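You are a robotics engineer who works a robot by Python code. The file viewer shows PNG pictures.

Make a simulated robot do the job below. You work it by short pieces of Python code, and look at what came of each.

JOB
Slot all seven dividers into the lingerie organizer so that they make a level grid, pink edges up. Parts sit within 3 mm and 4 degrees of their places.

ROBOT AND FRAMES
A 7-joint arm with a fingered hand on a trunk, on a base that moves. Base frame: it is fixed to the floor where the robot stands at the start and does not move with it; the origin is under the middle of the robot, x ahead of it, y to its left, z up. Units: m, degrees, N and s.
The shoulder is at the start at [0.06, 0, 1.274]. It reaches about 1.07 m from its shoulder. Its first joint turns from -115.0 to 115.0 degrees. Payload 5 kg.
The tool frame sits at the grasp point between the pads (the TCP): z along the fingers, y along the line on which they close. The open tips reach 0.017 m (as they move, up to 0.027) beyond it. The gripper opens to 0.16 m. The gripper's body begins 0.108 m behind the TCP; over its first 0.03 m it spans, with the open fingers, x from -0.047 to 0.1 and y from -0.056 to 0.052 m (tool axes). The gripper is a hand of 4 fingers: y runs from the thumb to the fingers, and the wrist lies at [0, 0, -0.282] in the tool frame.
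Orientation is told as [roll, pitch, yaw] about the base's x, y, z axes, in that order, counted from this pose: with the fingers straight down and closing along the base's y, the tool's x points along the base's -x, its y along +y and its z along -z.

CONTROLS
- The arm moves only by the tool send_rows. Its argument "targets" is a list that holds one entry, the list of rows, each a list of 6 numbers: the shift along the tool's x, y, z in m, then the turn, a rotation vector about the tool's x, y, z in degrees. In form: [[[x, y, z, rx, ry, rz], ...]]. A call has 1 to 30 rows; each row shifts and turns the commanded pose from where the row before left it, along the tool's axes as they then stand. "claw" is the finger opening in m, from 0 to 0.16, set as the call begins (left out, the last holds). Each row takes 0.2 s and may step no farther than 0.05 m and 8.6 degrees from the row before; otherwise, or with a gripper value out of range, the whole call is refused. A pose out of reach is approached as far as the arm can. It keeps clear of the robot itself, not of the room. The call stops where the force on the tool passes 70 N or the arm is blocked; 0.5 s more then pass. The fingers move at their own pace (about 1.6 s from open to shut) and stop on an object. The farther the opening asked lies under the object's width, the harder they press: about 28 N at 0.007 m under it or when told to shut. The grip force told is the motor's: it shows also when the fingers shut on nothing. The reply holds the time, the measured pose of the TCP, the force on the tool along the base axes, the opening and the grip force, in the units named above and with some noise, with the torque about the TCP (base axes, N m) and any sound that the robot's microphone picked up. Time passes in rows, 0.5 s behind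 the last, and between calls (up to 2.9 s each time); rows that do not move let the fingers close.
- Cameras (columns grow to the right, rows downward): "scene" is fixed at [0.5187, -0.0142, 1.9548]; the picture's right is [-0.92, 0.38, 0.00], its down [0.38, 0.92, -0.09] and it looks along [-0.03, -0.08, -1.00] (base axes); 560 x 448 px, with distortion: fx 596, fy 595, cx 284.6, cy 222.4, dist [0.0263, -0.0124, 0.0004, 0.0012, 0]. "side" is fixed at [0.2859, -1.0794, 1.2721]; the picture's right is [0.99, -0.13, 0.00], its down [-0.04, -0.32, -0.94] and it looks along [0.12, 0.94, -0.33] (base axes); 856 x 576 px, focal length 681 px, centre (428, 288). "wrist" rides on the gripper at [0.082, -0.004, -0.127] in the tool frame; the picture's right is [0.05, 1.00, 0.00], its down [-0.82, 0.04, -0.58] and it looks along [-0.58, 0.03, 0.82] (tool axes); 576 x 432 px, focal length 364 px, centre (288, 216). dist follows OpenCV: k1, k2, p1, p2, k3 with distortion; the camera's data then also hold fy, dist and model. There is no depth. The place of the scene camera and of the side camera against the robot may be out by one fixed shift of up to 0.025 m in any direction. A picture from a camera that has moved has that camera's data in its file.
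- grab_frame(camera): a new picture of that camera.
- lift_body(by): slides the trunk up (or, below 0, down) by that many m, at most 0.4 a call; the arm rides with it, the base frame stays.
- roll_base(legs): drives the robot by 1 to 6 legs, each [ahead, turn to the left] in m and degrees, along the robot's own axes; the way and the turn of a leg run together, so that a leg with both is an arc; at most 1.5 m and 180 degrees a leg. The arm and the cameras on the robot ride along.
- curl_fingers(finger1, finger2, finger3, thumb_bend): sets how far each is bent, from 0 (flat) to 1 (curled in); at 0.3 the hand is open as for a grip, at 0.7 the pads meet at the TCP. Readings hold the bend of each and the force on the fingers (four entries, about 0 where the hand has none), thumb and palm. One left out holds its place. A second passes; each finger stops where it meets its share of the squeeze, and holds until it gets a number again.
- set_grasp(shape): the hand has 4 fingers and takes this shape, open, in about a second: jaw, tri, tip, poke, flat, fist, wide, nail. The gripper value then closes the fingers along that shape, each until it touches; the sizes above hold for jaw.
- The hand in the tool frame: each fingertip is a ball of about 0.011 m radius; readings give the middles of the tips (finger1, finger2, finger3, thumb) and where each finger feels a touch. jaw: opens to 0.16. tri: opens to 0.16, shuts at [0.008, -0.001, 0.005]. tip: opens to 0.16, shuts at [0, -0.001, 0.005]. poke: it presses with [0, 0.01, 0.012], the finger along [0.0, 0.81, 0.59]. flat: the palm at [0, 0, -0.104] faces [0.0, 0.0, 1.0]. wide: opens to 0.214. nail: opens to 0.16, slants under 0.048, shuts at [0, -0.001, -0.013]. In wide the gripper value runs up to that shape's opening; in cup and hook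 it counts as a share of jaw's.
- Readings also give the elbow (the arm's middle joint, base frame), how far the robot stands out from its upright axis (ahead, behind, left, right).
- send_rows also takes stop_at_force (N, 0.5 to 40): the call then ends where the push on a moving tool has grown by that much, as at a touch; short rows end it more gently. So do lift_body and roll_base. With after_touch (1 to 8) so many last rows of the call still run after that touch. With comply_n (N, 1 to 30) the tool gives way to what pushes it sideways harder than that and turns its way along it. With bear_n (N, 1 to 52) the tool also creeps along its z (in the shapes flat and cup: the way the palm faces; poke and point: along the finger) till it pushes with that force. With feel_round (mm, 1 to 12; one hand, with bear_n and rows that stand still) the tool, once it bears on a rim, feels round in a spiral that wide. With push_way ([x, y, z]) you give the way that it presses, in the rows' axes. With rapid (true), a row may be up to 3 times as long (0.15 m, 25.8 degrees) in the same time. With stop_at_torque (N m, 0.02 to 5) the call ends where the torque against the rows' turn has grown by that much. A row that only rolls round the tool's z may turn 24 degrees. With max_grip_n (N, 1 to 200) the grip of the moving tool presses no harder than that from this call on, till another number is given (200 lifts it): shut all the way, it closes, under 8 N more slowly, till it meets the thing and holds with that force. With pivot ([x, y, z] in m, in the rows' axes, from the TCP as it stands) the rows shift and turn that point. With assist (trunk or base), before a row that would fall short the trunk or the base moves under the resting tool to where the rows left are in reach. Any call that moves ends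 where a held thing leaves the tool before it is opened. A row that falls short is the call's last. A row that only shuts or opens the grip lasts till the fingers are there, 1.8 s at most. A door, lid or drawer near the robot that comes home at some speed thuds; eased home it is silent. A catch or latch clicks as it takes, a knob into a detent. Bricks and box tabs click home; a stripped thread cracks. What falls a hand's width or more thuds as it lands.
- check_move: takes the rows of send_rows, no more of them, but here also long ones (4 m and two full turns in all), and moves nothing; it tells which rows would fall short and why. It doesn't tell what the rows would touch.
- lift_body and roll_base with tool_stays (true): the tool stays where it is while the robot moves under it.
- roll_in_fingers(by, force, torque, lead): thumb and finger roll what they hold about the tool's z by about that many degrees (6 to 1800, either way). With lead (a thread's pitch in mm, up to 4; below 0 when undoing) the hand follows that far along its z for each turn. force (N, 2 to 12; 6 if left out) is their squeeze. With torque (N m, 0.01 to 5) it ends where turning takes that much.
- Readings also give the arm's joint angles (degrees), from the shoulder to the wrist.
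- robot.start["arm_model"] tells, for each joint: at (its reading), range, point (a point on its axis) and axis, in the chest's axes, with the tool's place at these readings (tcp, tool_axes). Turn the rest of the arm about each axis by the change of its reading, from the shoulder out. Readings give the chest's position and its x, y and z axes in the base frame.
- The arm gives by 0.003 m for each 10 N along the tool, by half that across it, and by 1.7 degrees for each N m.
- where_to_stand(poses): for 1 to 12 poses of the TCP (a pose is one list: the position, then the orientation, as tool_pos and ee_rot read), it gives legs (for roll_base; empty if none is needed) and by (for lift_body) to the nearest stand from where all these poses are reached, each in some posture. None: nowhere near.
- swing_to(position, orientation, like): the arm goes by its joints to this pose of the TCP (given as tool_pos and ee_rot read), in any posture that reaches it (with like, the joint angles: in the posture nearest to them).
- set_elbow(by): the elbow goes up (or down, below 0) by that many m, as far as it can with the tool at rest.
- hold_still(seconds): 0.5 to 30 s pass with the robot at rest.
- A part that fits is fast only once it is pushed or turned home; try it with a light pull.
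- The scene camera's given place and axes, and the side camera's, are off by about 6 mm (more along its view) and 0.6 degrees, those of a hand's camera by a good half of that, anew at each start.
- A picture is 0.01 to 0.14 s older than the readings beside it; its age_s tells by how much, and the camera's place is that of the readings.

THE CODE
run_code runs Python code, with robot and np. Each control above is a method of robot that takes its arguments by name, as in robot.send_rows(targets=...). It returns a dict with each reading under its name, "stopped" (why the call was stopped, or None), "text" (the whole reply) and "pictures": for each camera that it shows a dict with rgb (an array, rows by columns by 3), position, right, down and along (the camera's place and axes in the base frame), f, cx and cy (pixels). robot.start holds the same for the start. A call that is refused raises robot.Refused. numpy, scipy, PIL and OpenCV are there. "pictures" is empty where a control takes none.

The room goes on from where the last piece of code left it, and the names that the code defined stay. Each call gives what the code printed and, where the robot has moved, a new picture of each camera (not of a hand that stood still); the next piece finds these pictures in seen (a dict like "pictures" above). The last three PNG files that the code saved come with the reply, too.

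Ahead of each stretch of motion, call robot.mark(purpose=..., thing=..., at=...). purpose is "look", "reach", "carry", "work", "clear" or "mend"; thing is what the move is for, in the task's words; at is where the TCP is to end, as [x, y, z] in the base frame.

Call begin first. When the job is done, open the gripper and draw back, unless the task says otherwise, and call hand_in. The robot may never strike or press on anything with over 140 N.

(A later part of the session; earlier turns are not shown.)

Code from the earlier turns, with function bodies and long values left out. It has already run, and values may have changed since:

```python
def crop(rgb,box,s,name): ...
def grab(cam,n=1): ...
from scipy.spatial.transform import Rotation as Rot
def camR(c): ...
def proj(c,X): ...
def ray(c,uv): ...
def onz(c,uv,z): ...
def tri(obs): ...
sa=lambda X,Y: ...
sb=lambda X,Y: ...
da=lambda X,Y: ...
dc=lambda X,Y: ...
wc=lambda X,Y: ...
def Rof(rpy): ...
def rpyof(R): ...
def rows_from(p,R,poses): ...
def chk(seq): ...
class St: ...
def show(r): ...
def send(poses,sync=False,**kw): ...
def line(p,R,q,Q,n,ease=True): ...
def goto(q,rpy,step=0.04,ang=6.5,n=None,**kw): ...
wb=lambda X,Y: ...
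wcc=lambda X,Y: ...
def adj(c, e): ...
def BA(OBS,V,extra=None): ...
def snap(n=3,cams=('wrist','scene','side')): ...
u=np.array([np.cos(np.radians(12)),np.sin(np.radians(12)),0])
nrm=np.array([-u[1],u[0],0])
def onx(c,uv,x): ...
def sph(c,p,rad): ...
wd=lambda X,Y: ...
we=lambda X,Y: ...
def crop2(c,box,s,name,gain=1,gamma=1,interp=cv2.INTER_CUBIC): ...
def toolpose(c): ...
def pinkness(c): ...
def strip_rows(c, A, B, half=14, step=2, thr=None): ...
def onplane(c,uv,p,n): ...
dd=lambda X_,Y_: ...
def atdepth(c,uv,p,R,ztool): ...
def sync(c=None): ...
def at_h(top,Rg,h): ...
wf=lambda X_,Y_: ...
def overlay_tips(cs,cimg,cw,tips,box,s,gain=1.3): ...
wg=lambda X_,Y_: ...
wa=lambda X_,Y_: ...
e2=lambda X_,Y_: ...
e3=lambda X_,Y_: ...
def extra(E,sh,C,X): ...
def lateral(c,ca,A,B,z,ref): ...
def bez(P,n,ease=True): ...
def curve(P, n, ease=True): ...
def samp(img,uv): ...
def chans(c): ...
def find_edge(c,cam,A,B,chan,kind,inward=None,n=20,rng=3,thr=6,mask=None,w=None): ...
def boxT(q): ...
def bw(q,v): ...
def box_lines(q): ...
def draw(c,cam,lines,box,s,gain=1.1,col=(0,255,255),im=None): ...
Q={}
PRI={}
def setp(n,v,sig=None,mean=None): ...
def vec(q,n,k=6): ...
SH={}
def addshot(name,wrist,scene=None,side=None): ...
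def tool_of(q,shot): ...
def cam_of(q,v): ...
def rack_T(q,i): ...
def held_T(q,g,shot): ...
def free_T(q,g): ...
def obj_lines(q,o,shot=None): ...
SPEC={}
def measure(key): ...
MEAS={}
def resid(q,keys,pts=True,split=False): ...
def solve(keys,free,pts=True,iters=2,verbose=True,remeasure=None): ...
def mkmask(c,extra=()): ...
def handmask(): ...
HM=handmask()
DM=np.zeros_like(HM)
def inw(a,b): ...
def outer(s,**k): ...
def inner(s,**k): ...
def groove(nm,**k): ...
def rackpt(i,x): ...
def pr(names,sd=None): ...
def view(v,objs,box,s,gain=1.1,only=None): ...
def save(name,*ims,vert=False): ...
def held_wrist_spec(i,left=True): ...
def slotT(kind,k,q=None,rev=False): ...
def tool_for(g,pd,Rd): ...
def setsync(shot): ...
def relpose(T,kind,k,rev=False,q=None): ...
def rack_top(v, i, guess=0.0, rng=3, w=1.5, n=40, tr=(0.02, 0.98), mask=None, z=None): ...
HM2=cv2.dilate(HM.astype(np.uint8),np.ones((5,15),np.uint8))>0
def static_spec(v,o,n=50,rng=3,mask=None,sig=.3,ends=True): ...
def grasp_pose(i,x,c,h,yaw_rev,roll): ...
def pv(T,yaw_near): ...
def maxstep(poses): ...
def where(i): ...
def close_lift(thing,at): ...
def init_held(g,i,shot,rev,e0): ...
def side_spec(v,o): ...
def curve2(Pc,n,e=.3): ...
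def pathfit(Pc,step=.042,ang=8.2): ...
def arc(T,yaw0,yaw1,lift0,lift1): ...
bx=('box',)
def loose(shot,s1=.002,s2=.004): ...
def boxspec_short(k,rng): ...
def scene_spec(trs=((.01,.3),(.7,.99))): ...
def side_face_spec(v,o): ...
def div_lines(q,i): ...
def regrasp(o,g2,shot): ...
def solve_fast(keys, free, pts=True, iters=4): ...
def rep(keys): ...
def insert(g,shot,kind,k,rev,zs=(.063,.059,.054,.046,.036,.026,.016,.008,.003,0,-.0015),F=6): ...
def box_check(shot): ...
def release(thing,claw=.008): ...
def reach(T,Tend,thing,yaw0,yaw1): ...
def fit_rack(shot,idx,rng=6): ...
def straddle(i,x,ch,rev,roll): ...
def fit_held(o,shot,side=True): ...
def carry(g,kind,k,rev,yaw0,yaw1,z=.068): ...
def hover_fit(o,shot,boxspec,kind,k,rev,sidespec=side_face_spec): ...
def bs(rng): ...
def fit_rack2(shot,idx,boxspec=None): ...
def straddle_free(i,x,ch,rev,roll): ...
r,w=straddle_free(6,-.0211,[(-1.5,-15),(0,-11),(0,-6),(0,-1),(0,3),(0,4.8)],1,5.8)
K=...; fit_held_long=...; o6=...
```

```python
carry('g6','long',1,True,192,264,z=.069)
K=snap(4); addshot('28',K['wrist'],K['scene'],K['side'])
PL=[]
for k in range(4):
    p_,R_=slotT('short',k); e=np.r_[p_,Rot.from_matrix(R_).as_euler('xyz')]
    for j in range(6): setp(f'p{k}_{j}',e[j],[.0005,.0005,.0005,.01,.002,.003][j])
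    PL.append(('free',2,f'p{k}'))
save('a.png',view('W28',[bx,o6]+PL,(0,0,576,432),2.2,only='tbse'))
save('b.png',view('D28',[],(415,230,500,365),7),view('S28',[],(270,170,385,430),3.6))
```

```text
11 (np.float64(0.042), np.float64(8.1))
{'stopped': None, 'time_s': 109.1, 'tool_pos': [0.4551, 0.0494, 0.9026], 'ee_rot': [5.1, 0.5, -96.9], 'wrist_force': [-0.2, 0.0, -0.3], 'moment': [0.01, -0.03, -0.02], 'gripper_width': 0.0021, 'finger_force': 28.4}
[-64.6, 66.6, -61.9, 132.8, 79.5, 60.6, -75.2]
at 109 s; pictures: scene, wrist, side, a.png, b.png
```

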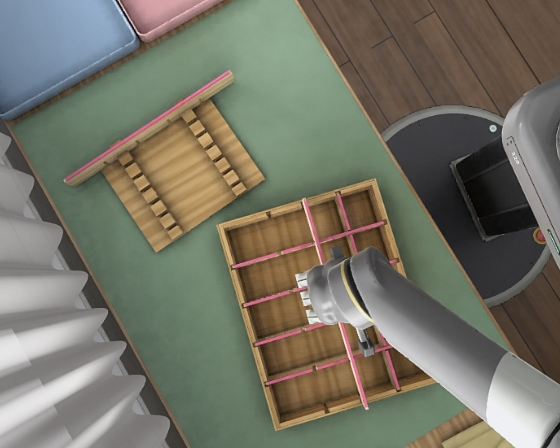

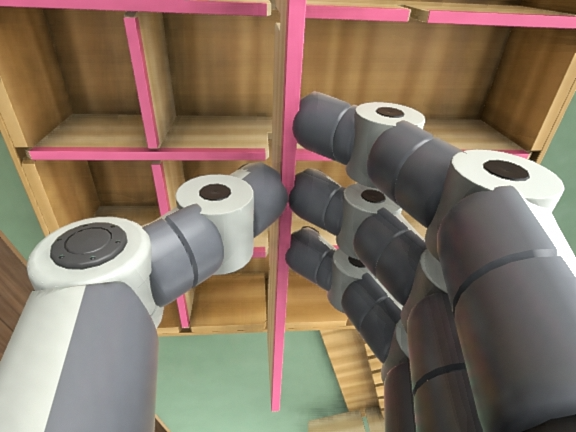

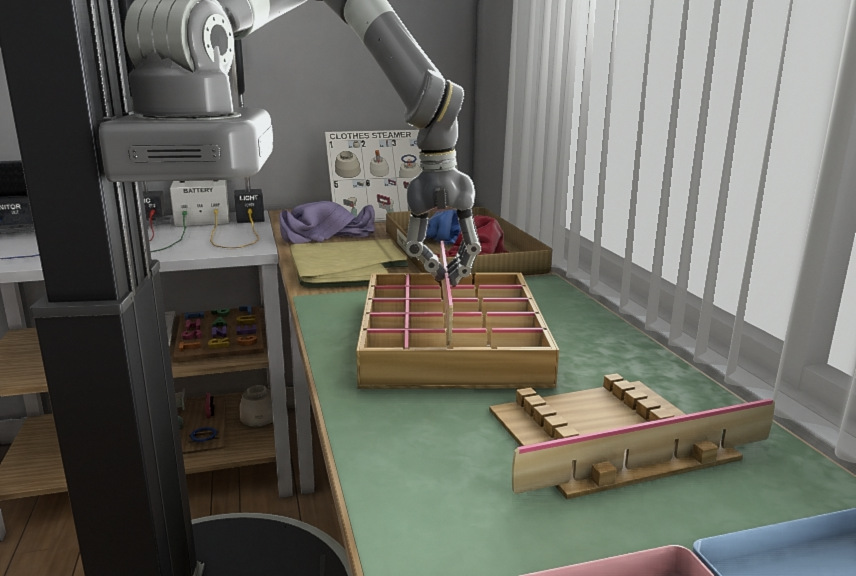

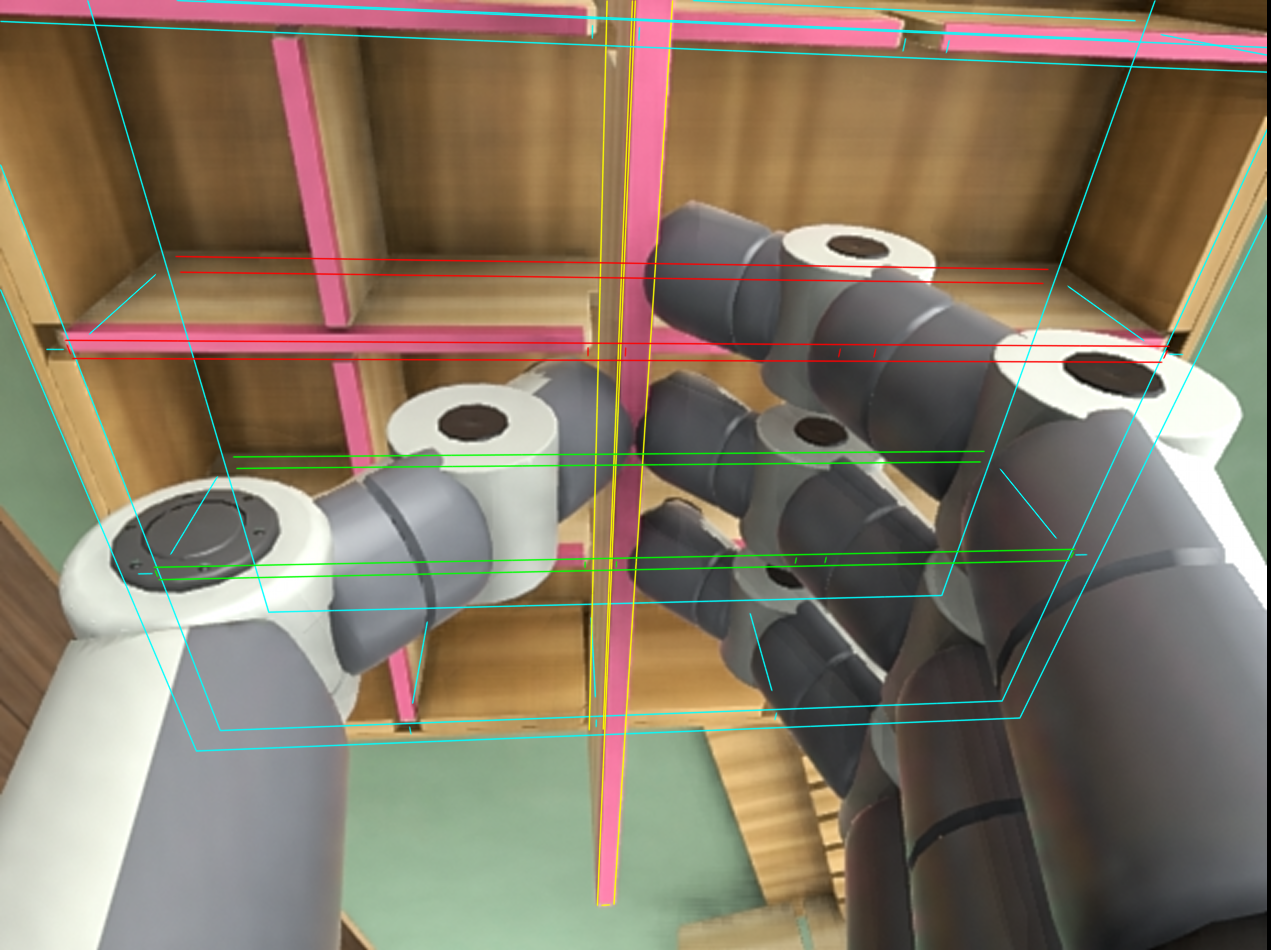

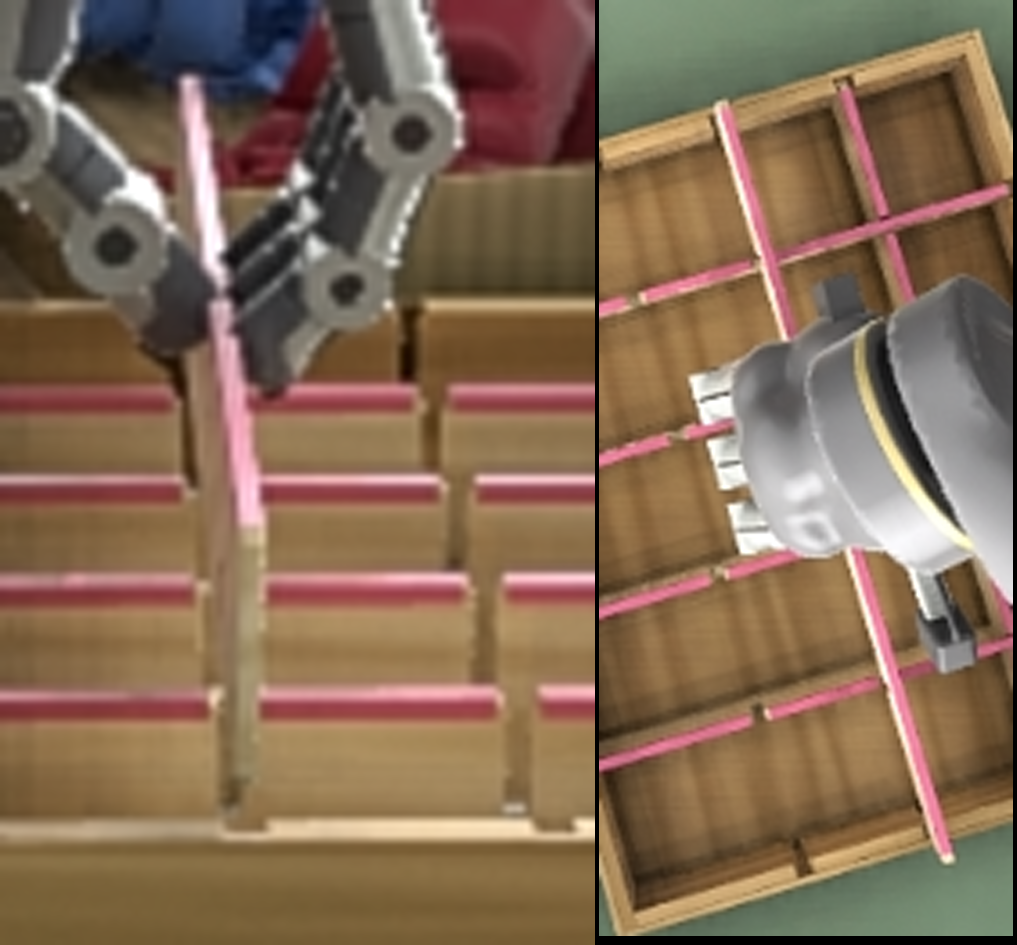

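```python
box_check('28')
def edge_on_spec(v,o):
    return static_spec(v,o,n=40,rng=2,ends=False,sig=.4)+[('e-','pink',1,dict(inward=inw('e-','e+'),n=1,rng=2.5,thr=6,sig=.6)),('e+','pink',-1,dict(inward=inw('e-','e+'),n=1,rng=2.5,thr=6,sig=.6))]
def hover_fit_long(o,shot,k):
    Wk=SH[shot]; Wk['mask']=HM|DM; loose(shot,.0012,.003)
    o2=regrasp(o,o[2]+'b',shot); g=o2[2]
    fn=[f'n{shot}_{j}' for j in range(6)]; fg=[f'{g}_{j}' for j in range(6)]; fp=[f'p{i}_{j}' for i in range(4) for j in (0,1,5)]
    SPEC[('W'+shot,o2)]=held_wrist_spec(o[1]); SPEC[('D'+shot,o2)]=edge_on_spec('D'+shot,o2); SPEC[('S'+shot,o2)]=edge_on_spec('S'+shot,o2)
    for it,rg in enumerate((6,4,2.5,2)):
        SPEC[('W'+shot,bx)]=[('iy-','L',1,dict(inward=inw('oy+','oy-'),n=70,rng=rg,thr=5)),outer('y-',n=70,rng=rg),outer('x-',n=70,rng=rg),outer('x+',n=70,rng=rg)]
        keys=[('W'+shot,bx),('W'+shot,o2)]
        for P_ in PL[:3]:
            SPEC[('W'+shot,P_)]=static_spec('W'+shot,P_,n=50,rng=rg,mask=Wk['mask'] ); keys.append(('W'+shot,P_))
        if it>0:
            keys+=[('D'+shot,o2),('S'+shot,o2)]
            for P_ in PL: SPEC[('S'+shot,P_)]=static_spec('S'+shot,P_,n=40,rng=1.5,sig=.4); keys.append(('S'+shot,P_))
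        for k_ in keys: MEAS[k_]=measure(k_)
        sd=solve_fast(keys,fn+fg+(fp if it>0 else []),pts=False,iters=5)
    rep(keys); pr(fn+fg,sd); print('offset',relpose(held_T(Q,g,shot),'long',k,True))
    for i in range(4): print(i,relpose(free_T(Q,f'p{i}'),'short',i))
    return o2
o6b=hover_fit_long(o6,'28',1)
save('a.png',view('W28',[bx,o6b]+PL,(0,0,576,432),2.2,only='tse'))
save('b.png',view('D28',[bx,o6b],(425,230,470,355),8,only='tbe'),view('S28',[bx,o6b],(285,190,330,250),9,only='te'),view('S28',[bx,o6b],(335,360,380,420),9,only='te'))
```

```text
box shift mm 0.27 -0.04 deg 0.02 104
W28 box n51 0.08 | W28 held6 n85 0.21 | W28 free2 n38 0.10 | W28 free2 n67 0.11 | D28 held6 n37 0.23 | S28 held6 n60 0.28 | S28 free2 n80 0.30 | S28 free2 n40 0.35 | S28 free2 n37 0.24 | S28 free2 n60 0.13
n28_0 0.57±0.14; n28_1 -1.19±0.21; n28_2 1.36±0.08; n28_3 0.76±1.06; n28_4 -1.13±0.73; n28_5 -0.54±0.87; g6b_0 -21.34±0.55; g6b_1 -0.24±0.04; g6b_2 0.07±0.43; g6b_3 -107.24±1.75; g6b_4 -6.85±2.58; g6b_5 6.67±0.44
offset (array([ 0.47,  1.19, 70.9 ]), array([-1.01,  0.25, -0.19]))
0 (array([ 0.58, -0.19,  0.  ]), array([0.  , 0.  , 0.04]))
1 (array([0.16, 0.39, 0.  ]), array([0.  , 0.  , 0.04]))
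2 (array([-0.23,  0.46,  0.  ]), array([0.  , 0.  , 0.06]))
3 (array([ 0.07, -0.13,  0.  ]), array([ 0.  ,  0.  , -0.01]))
at 109 s; pictures: a.png, b.png
```

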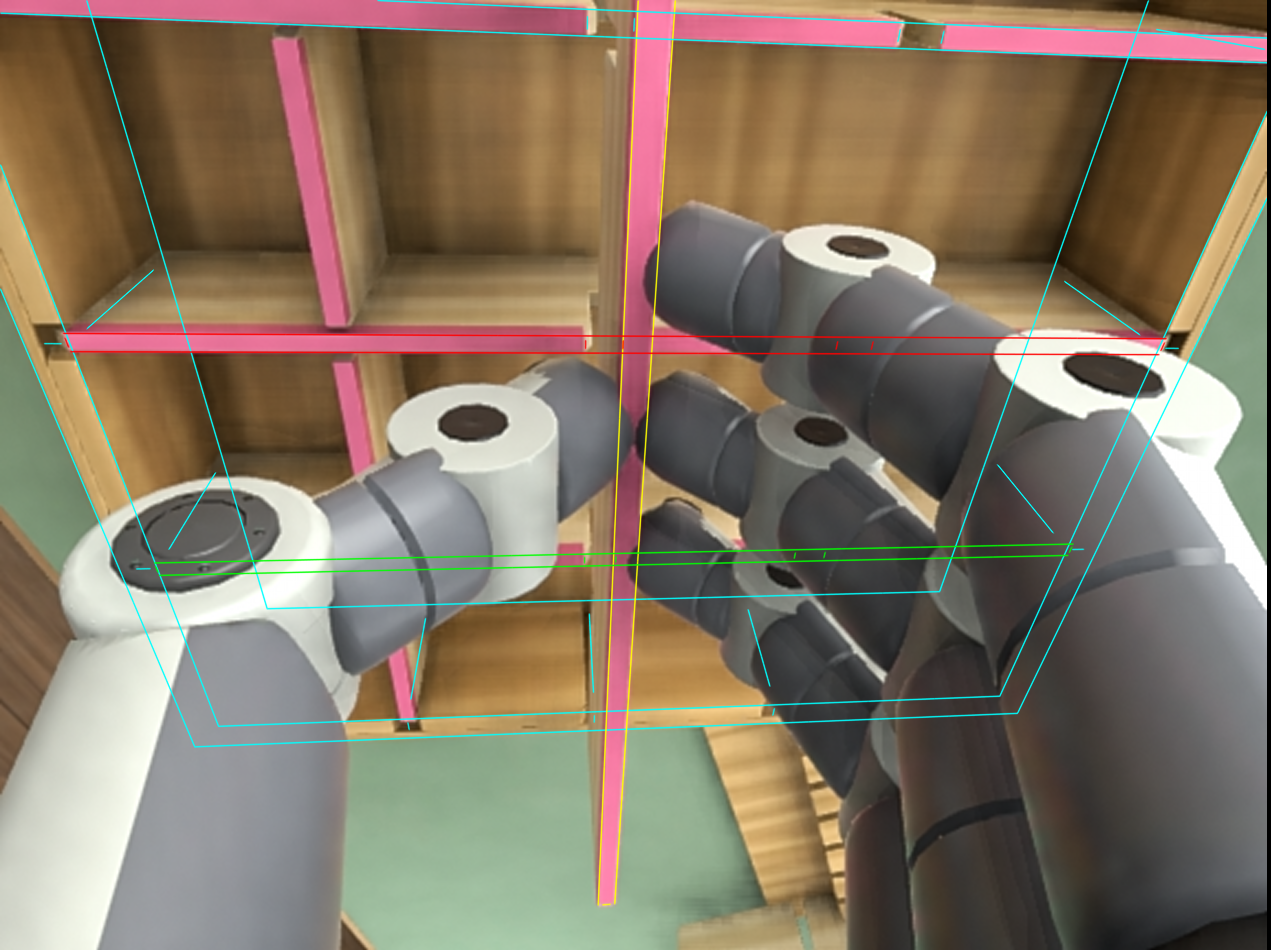

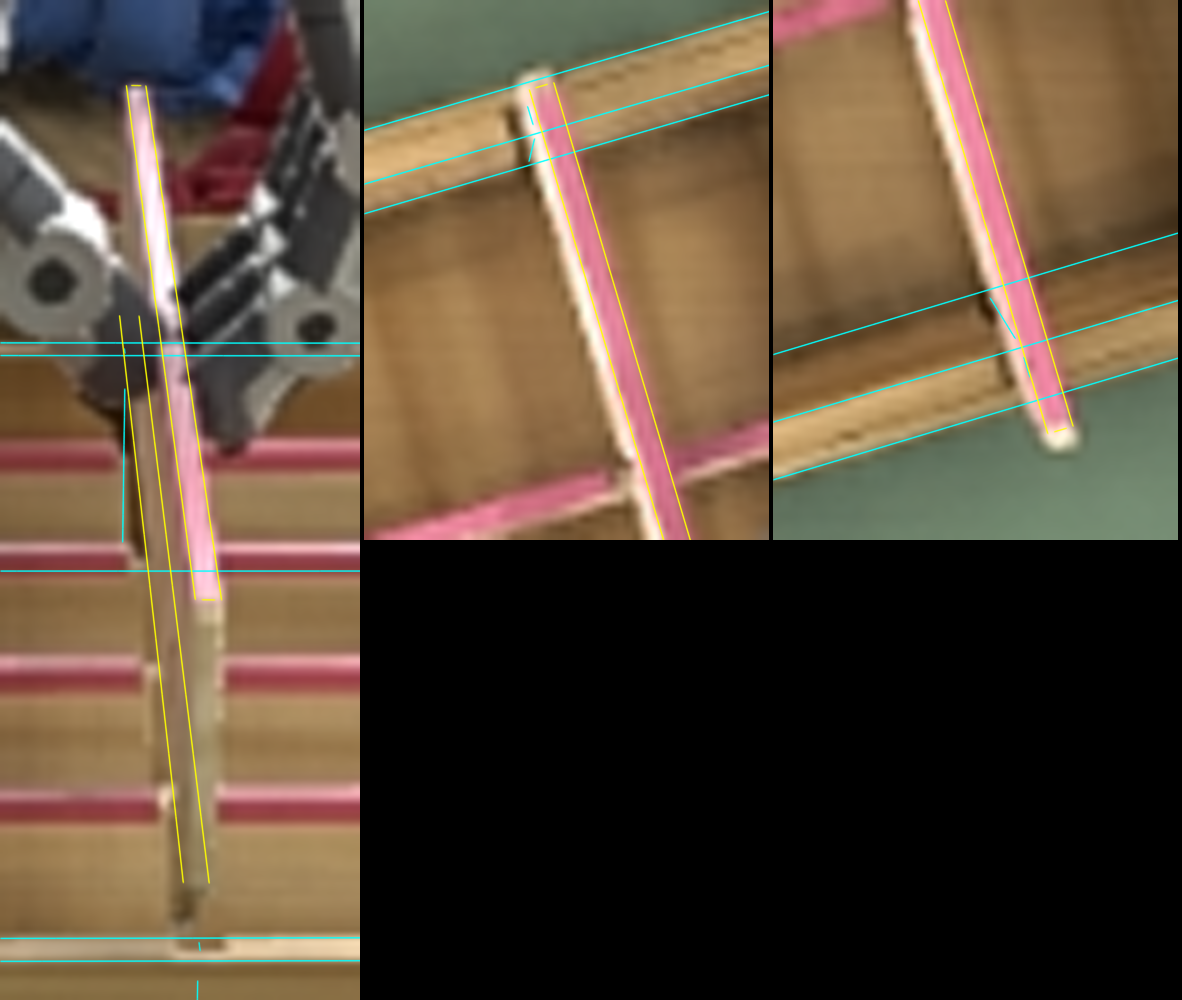

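```python
r=insert('g6b','28','long',1,True,zs=(.067,.063,.059,.054,.046,.038,.031,.025,.019,.013,.008,.004,.001,-.002)); print(r['text'][-260:]); print(r.get('touch'))
K=snap(3); addshot('29',K['wrist'],K['scene'],K['side']); print(relpose(held_T(Q,'g6b','29'),'long',1,True))
save('b.png',view('D29',[],(350,250,570,370),6))
box_check('29')
```

```text
{'stopped': "stopped in row 14: the force on the tool changed by as much as was asked; the commanded pose now lies on the row's line, as far along as the tool got", 'time_s': 113.1, 'tool_pos': [0.4545, 0.051, 0.8316], 'ee_rot': [6.0, 0.3, -96.8], 'wrist_force': [0.9, 0.0, 1.8], 'moment': [0.01, 0.01, 0.0], 'gripper_width': 0.002, 'finger_force': 27.7}
[8.9, 7.7, 9.0, 0.0, 25.6, 0.1]
est position: [-0.0003, 0.0005, 1.2763]
chest axes: [[1.0, 0.0, 0.0], [0.0, 1.0, -0.0002], [0.0, 0.0002, 1.0]]
stopped in row 14: the force on the tool changed by as much as was asked; the commanded pose now lies on the row's line, as far along as the tool got
[[0.0293, 0.0017, 0.0047], [0.0002, 0.0012, 0.0058], [-0.0298, 0.0019, 0.0051], [-0.0002, -0.0033, 0.0043]]
(array([-1.16, -1.52, -0.46]), array([-0.03, -0.04, -0.22]))
box shift mm 0.27 -0.06 deg 0.026 104
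at 113 s; pictures: scene, wrist, side, b.png
```

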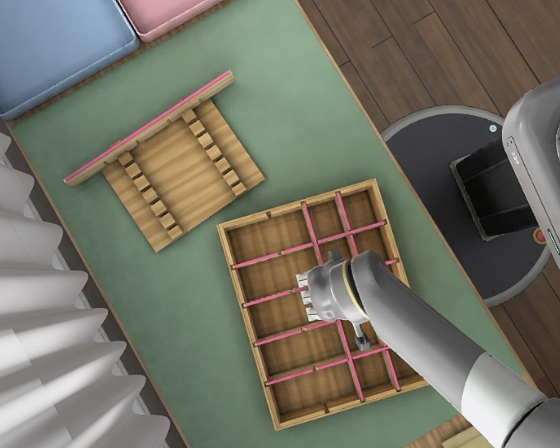

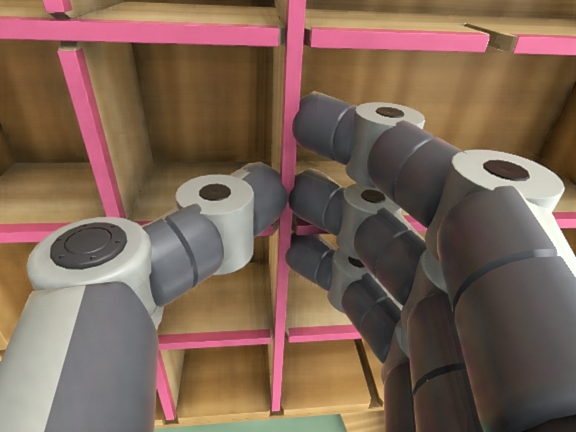

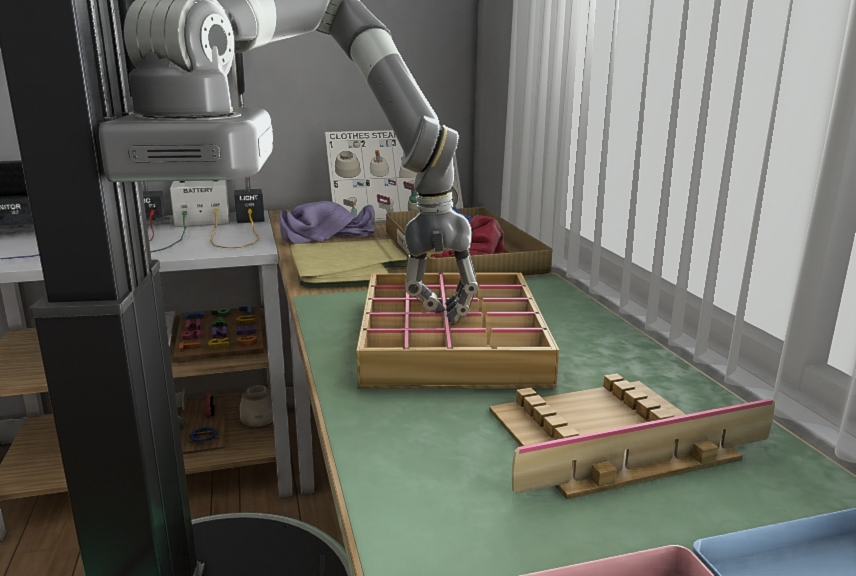

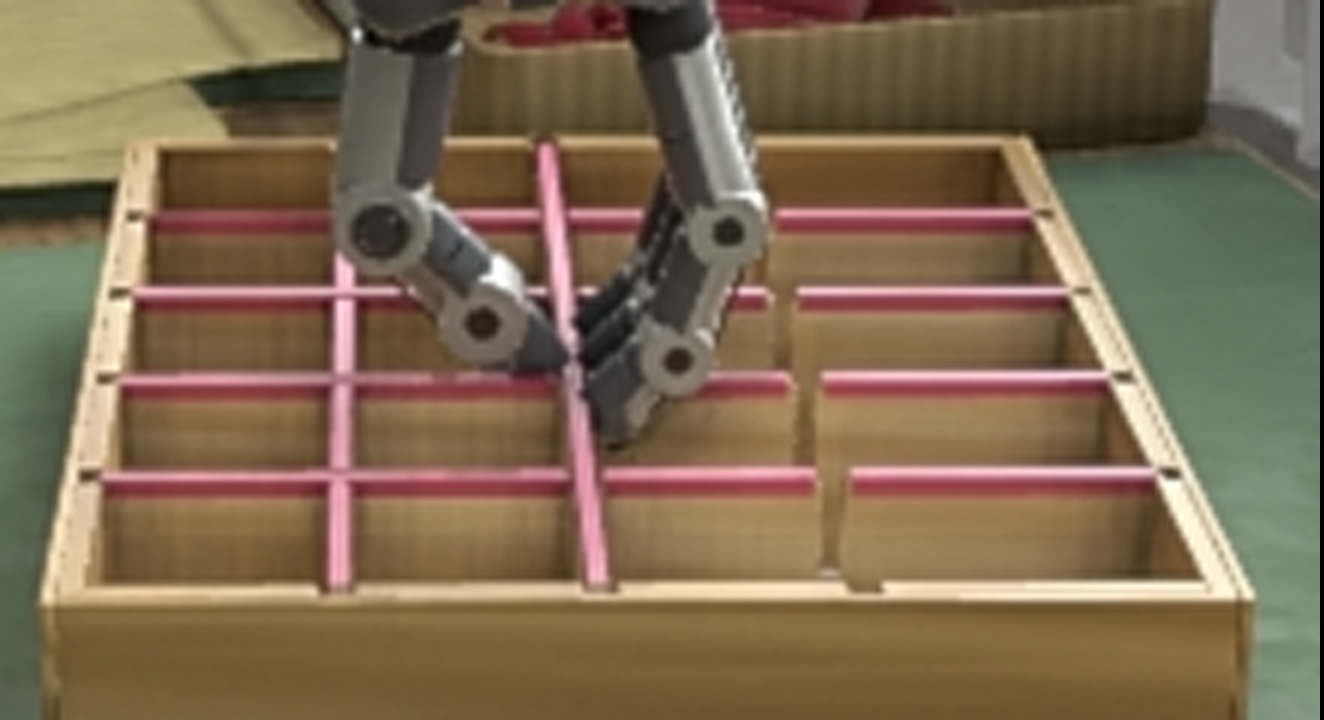

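```python
release('long divider with bottom slots')
reach(grasp_pose(1,-.0211,0,-.024,1,5.8),grasp_pose(1,-.0211,0,.0045,1,5.8),'last long divider',264,192)
K=snap(4); addshot('30',K['wrist'],K['scene'],K['side'])
print(rack_top('S29',1),rack_top('S0',1))
fit_rack('30',[1],7); print(where(1))
save('a.png',view('W30',[('rack',1)],(0,0,576,432),2,only='tse'))
save('b.png',view('D30',[],(350,250,570,370),6))
```

```text
{'stopped': None, 'time_s': 115.2, 'tool_pos': [0.4525, 0.0506, 0.8602], 'ee_rot': [6.1, 0.3, -96.2], 'wrist_force': [0.3, -0.6, -0.6], 'moment': [0.0, 0.0, -0.01], 'gripper_width': 0.0072, 'finger_force': 0.1}
15 (np.float64(0.0449), np.float64(5.56))
{'stopped': None, 'time_s': 118.7, 'tool_pos': [0.6322, -0.3723, 0.863], 'ee_rot': [5.7, 0.1, -168.2], 'wrist_force': [0.1, -0.6, -0.4], 'moment': [0.0, 0.02, -0.02], 'gripper_width': 0.0071, 'finger_force': 0.1}
[-4.1, 91.9, -72.9, 72.2, 62.6, 80.0, -12.2]
(np.float64(0.26), np.float64(-0.03), 40) (np.float64(0.14), np.float64(-0.03), 40)
W30 rack1 n43 0.07
n30_0 0.55±1.00; n30_1 -2.41±0.29; n30_2 -0.03±0.74; n30_3 -0.67±2.93; n30_4 -0.40±2.78; n30_5 -0.74±0.64
(array([-20.5,  -0.1, -26.3]), array([   5.81,    0.07, -168.03]))
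at 119 s; pictures: scene, wrist, side, a.png, b.png
```

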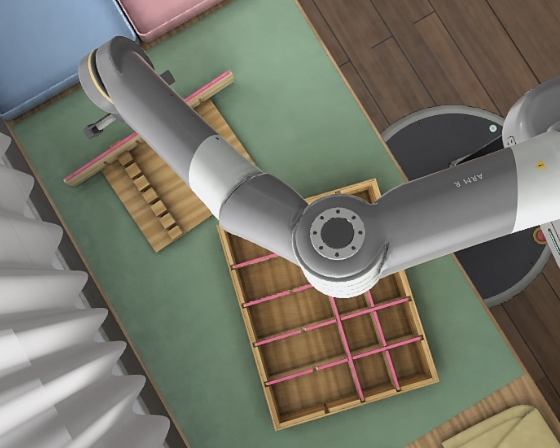

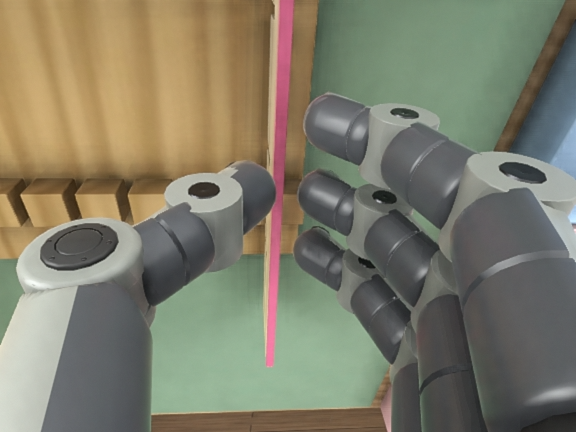

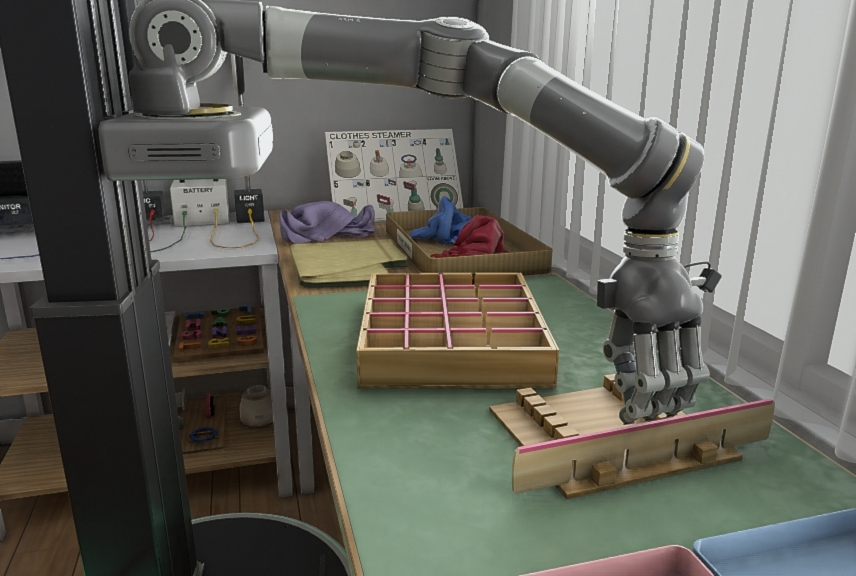

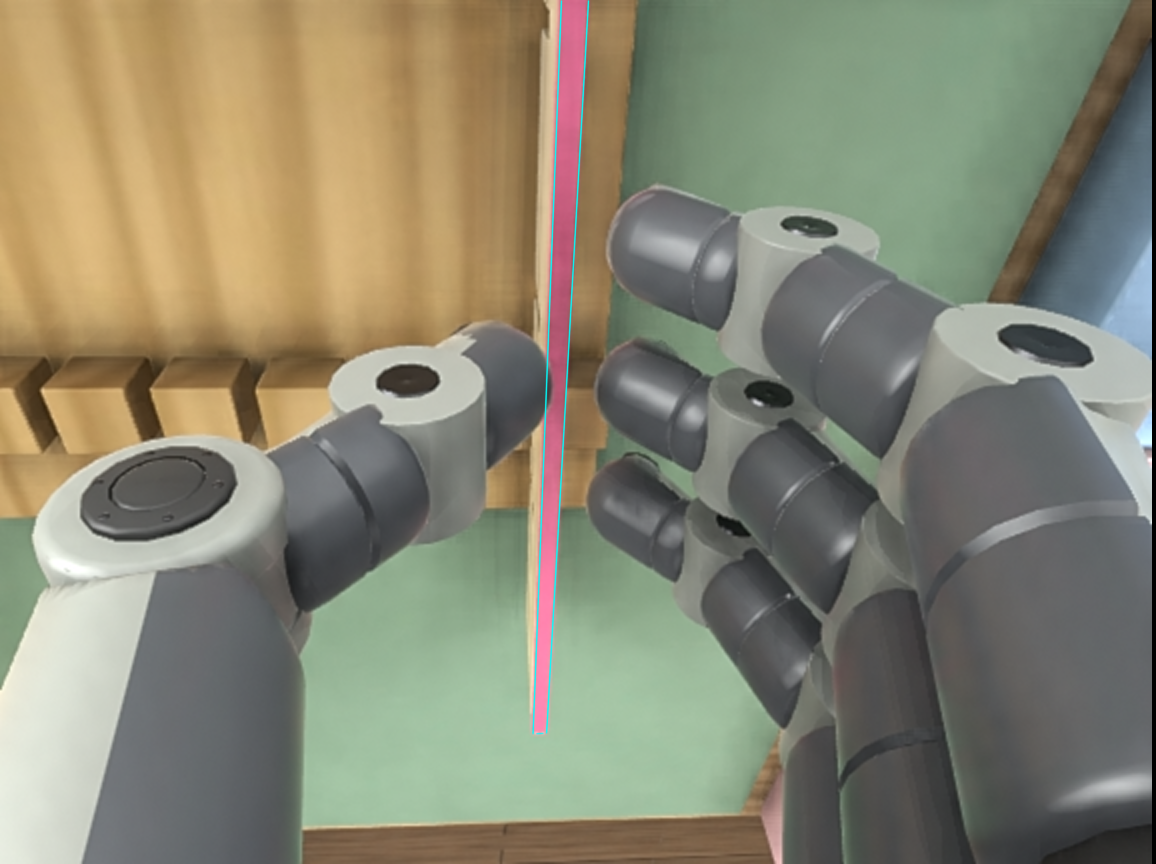

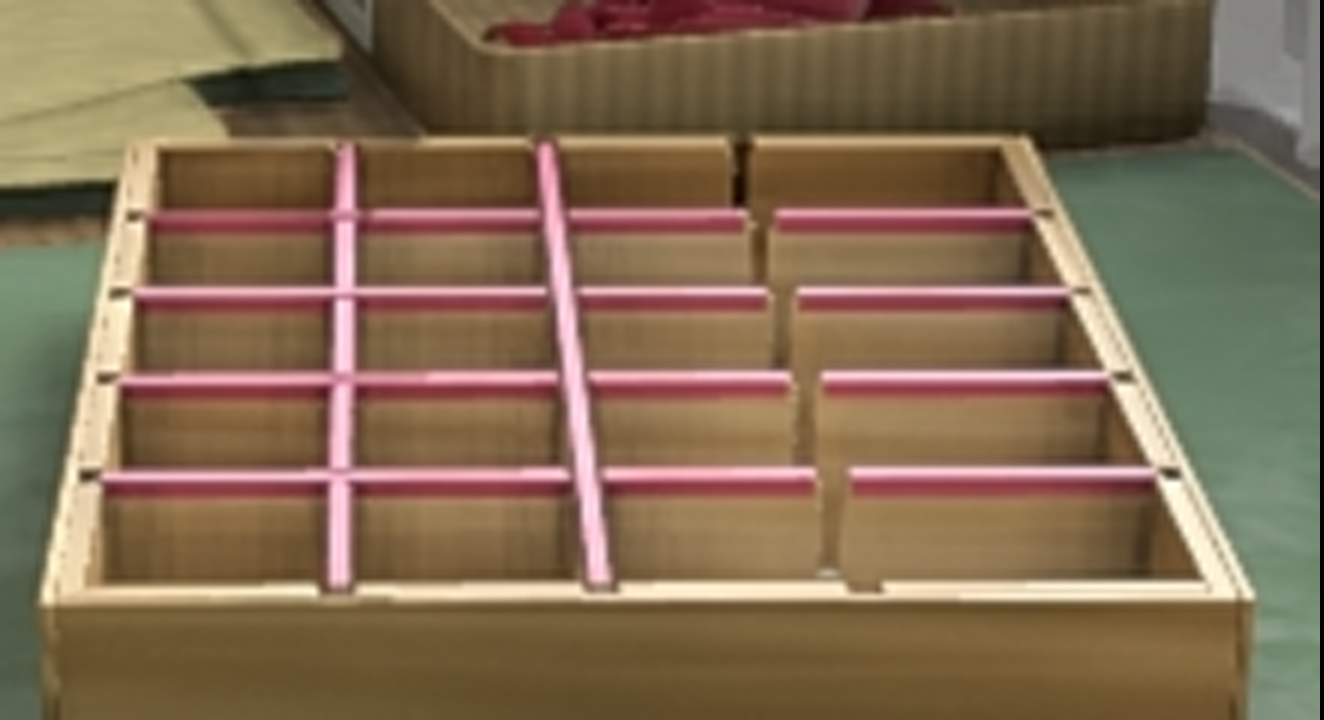

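```python
c30=cam_of(Q,'W30'); p4,R4=rack_T(Q,4)
for uv,z in [((25,179),-.06),((45,194),-.042),((55,226),-.042),((10,258),-.06)]:
    print((R4.T@(onz(c30,uv,Q['rz']+z)-p4)).round(4))
setp('kb',.110,.01);setp('k1',.056,.01);setp('k2',.076,.01);setp('kh',-.042,.005);setp('kw',.112,.01)
_ol=obj_lines
def obj_lines(q,o,shot=None):
    if o[0]!='comb': return _ol(q,o,shot)
    Rr=Rot.from_euler('z',q['ryaw']).as_matrix(); p=np.array([q['rx'],q['ry'],q['rz']]); D={}; w=q['kw']
    for sg,sn in((-1,'-'),(1,'+')):
        D['kb'+sn]=([sg*q['kb'],-w,-.06],[sg*q['kb'],w,-.06]); D['k1'+sn]=([sg*q['k1'],-w,q['kh']],[sg*q['k1'],w,q['kh']]); D['kf'+sn]=([sg*q['k1'],-w,-.06],[sg*q['k1'],w,-.06]); D['k2'+sn]=([sg*q['k2'],-w,q['kh']],[sg*q['k2'],w,q['kh']])
    return {k:p+np.array(v)@Rr.T for k,v in D.items()}
cb=('comb',)
save('a.png',view('W30',[cb],(0,150,330,280),4),view('W18',[cb],(100,200,430,310),4),view('W18',[cb],(100,0,430,40),4),vert=True)
```

```text
[-0.0634  0.0632 -0.06  ]
[-0.0633  0.0439 -0.042 ]
[-0.0869  0.0452 -0.042 ]
[-0.1283  0.095  -0.06  ]
at 119 s; pictures: a.png
```

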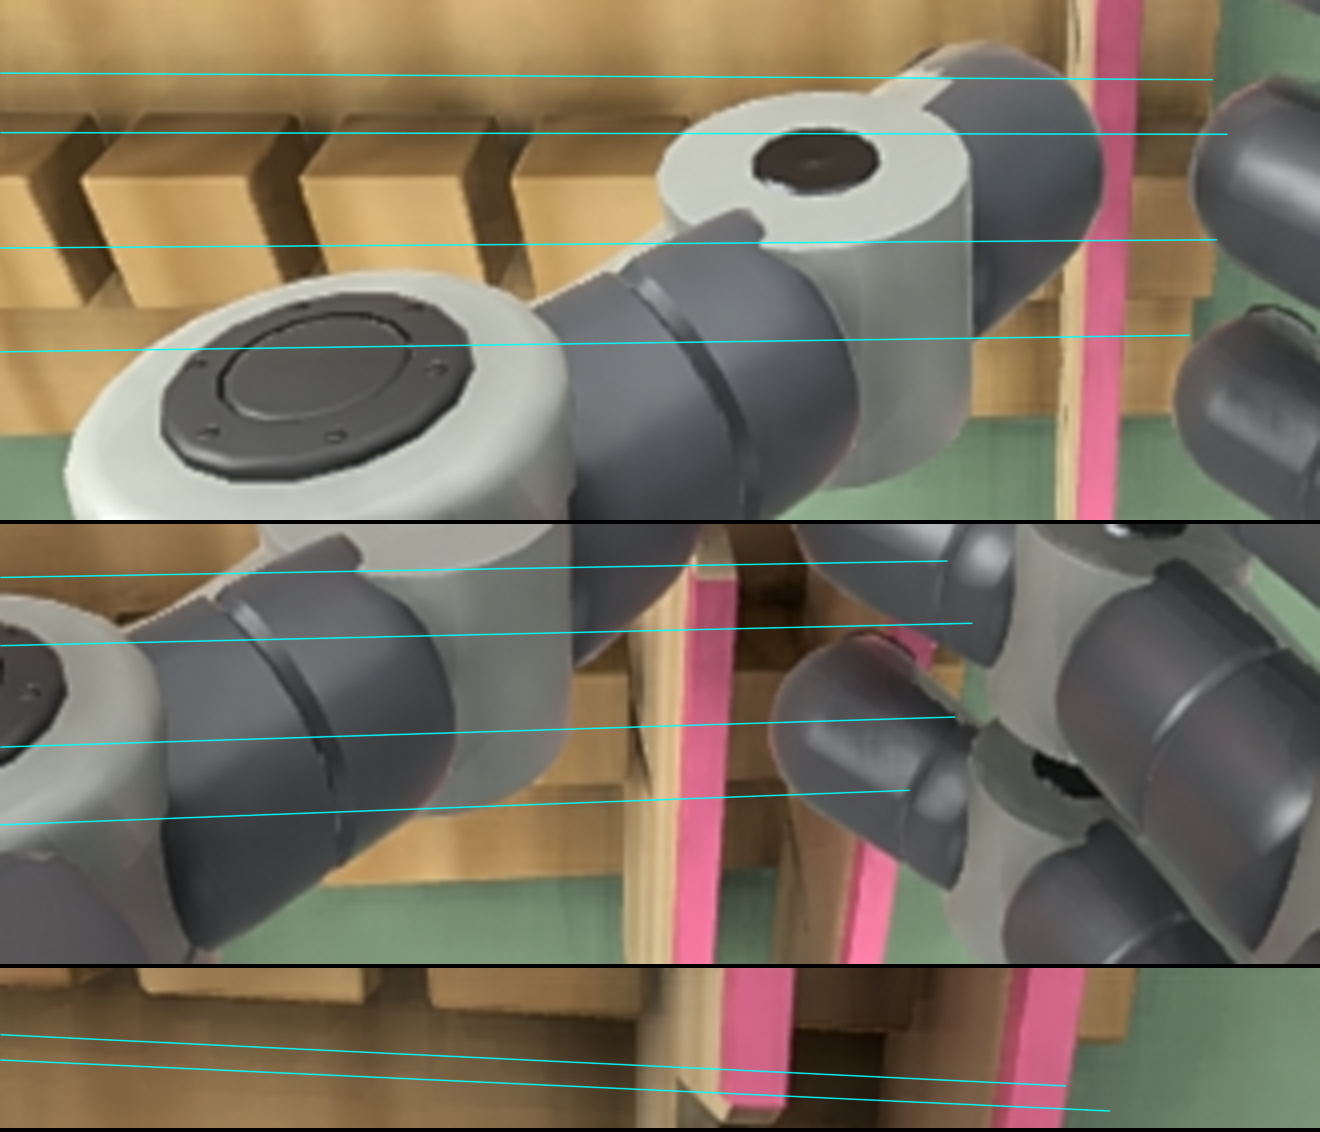

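```python
setp('kb',.128,.01);setp('k1',.0632,.01);setp('k2',.087,.01);setp('ks',.0032,.001)
_ol2=obj_lines
def obj_lines(q,o,shot=None):
    D=_ol2(q,o,shot)
    if o[0]=='comb':
        Rr=Rot.from_euler('z',q['ryaw']).as_matrix(); p=np.array([q['rx'],q['ry'],q['rz']])
        for i in range(1,8):
            y=(i-4)*q['rp']-q['ks']
            D[f'q{i}']=p+np.array([[-q['k1'],y,q['kh']],[-q['k2'],y,q['kh']]])@Rr.T
    return D
def combspec(v,rg,sides):
    m=HM2|DM; S_=[]
    for sn in sides:
        sg=1 if sn=='+' else -1
        S_+=[('kb'+sn,'RG',1,dict(inward=-sg*u,n=90,rng=rg,thr=6,mask=m)),('k1'+sn,'L',1,dict(inward=sg*u,n=90,rng=rg,thr=6,mask=m))]
    return S_
keys=[]
for s_ in ('10','14','18','22','26','30'):
    k=('W'+s_,cb); SPEC[k]=combspec(k[0],3,'+-'); keys.append(k)
SPEC[('W30',cb)]+=[(f'q{i}','L',1,dict(inward=-nrm,n=4,rng=3,thr=6,mask=HM2|DM,tr=(.1,.6))) for i in (3,4,5,6)]
old=[k for k in SPEC if k[0] in ('W10','W14','W18','W22','W26','W30') and k[1]!=cb]
free=['kb','k1','kh','ks']+[f'n{s_}_{j}' for s_ in ('10','14','18','22','26','30') for j in range(6)]
for it in range(3):
    for k in keys: MEAS[k]=measure(k)
    sd=solve_fast(keys+old,free,pts=False,iters=4)
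rep(keys); pr(free[:4]+free[-6:],sd)
setsync('26'); print(where(6)); setsync('30'); print(where(1))
save('a.png',view('W30',[cb],(0,150,330,280),4))
```

```text
W10 comb n36 0.06 | W14 comb n34 0.26 | W18 comb n46 0.14 | W22 comb n34 0.09 | W30 comb n43 0.06
kb 129.80±0.13; k1 63.06±0.06; kh -40.36±0.27; ks 3.49±0.22; n30_0 -0.12±0.28; n30_1 -2.61±0.12; n30_2 -0.39±0.49; n30_3 0.07±1.58; n30_4 -0.33±2.50; n30_5 -0.66±0.62
(array([-23.,  -5., -17.]), array([   5.84,   -0.27, -168.1 ]))
(array([-21.2,  -0.2, -26. ]), array([   5.77,    0.08, -168.02]))
at 119 s; pictures: a.png
```

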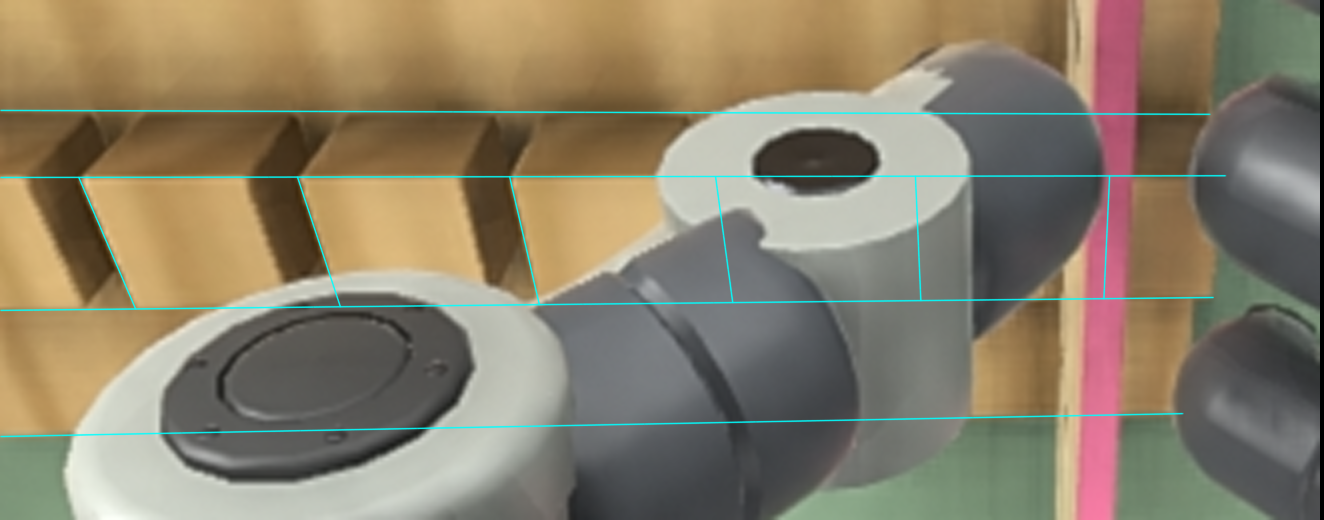

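```python
setsync('30')
r,w=straddle_free(1,-.0212,[(0,-21),(0,-14),(0,-7),(0,-1),(0,3),(0,4.8)],1,5.8)
if 'stopped in' not in r['text'] and 2.5<w[0][2]<8:
    close_lift('last long divider',slotT('long',2)[0])
    K=snap(4); addshot('31',K['wrist'],K['scene'],K['side'])
    init_held('g1',6,'31',0,[-.0212,.0000,.000,np.radians(-6),0.0,0.002]); o1=('held',6,'g1')
    PRI['g1_0']=(-.0212,.001); PRI['g1_2']=(0,.001); PRI['g1_4']=(0,.006)
    fit_held_long(o1,'31')
    save('b.png',view('W31',[o1],(255,0,320,216),3,only='tbse'),view('W31',[o1],(245,216,310,432),3,only='tbse'),view('D31',[o1],(505,300,800,450),3.2,only='tb'))
    save('a.png',view('W27',[],(260,0,320,50),10),view('W31',[],(260,0,320,50),10))
```

```text
{'stopped': None, 'time_s': 120.5, 'tool_pos': [0.6333, -0.3722, 0.8327], 'ee_rot': [5.7, 0.1, -168.1], 'wrist_force': [0.2, 0.1, -0.2], 'moment': [-0.01, 0.0, -0.02], 'gripper_width': 0.0071, 'finger_force': 0.1}
[0.1, 0.0, 0.0, 0.0, 0.1, 0.1] None
(array([-19.8,   1. ,   5.9]), array([   5.9 ,    0.21, -167.85]))
[8.4, 8.0, 8.4, 0.0, 25.1, 0.0] 0.0001 [[0.0303, 0.002, 0.0045], [-0.0005, 0.0019, 0.0049], [-0.03, 0.0021, 0.005], [0.0001, -0.0033, 0.0054]]
{'stopped': None, 'time_s': 123.7, 'tool_pos': [0.6315, -0.3722, 0.9222], 'ee_rot': [5.8, 0.1, -168.1], 'wrist_force': [-0.1, 0.2, -0.5], 'moment': [-0.01, 0.05, 0.01], 'gripper_width': 0.0001, 'finger_force': 27.9}
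[8.7, 8.2, 8.6, 0.1, 25.4, 0.0]
W31 held6 n95 0.11 | D31 held6 n47 0.08
g1_0 -20.64±0.63; g1_1 0.44±0.04; g1_2 0.65±0.44; g1_3 -124.53±1.46; g1_4 -4.76±2.17; g1_5 -3.07±0.43
at 124 s; pictures: scene, wrist, side, b.png, a.png
```

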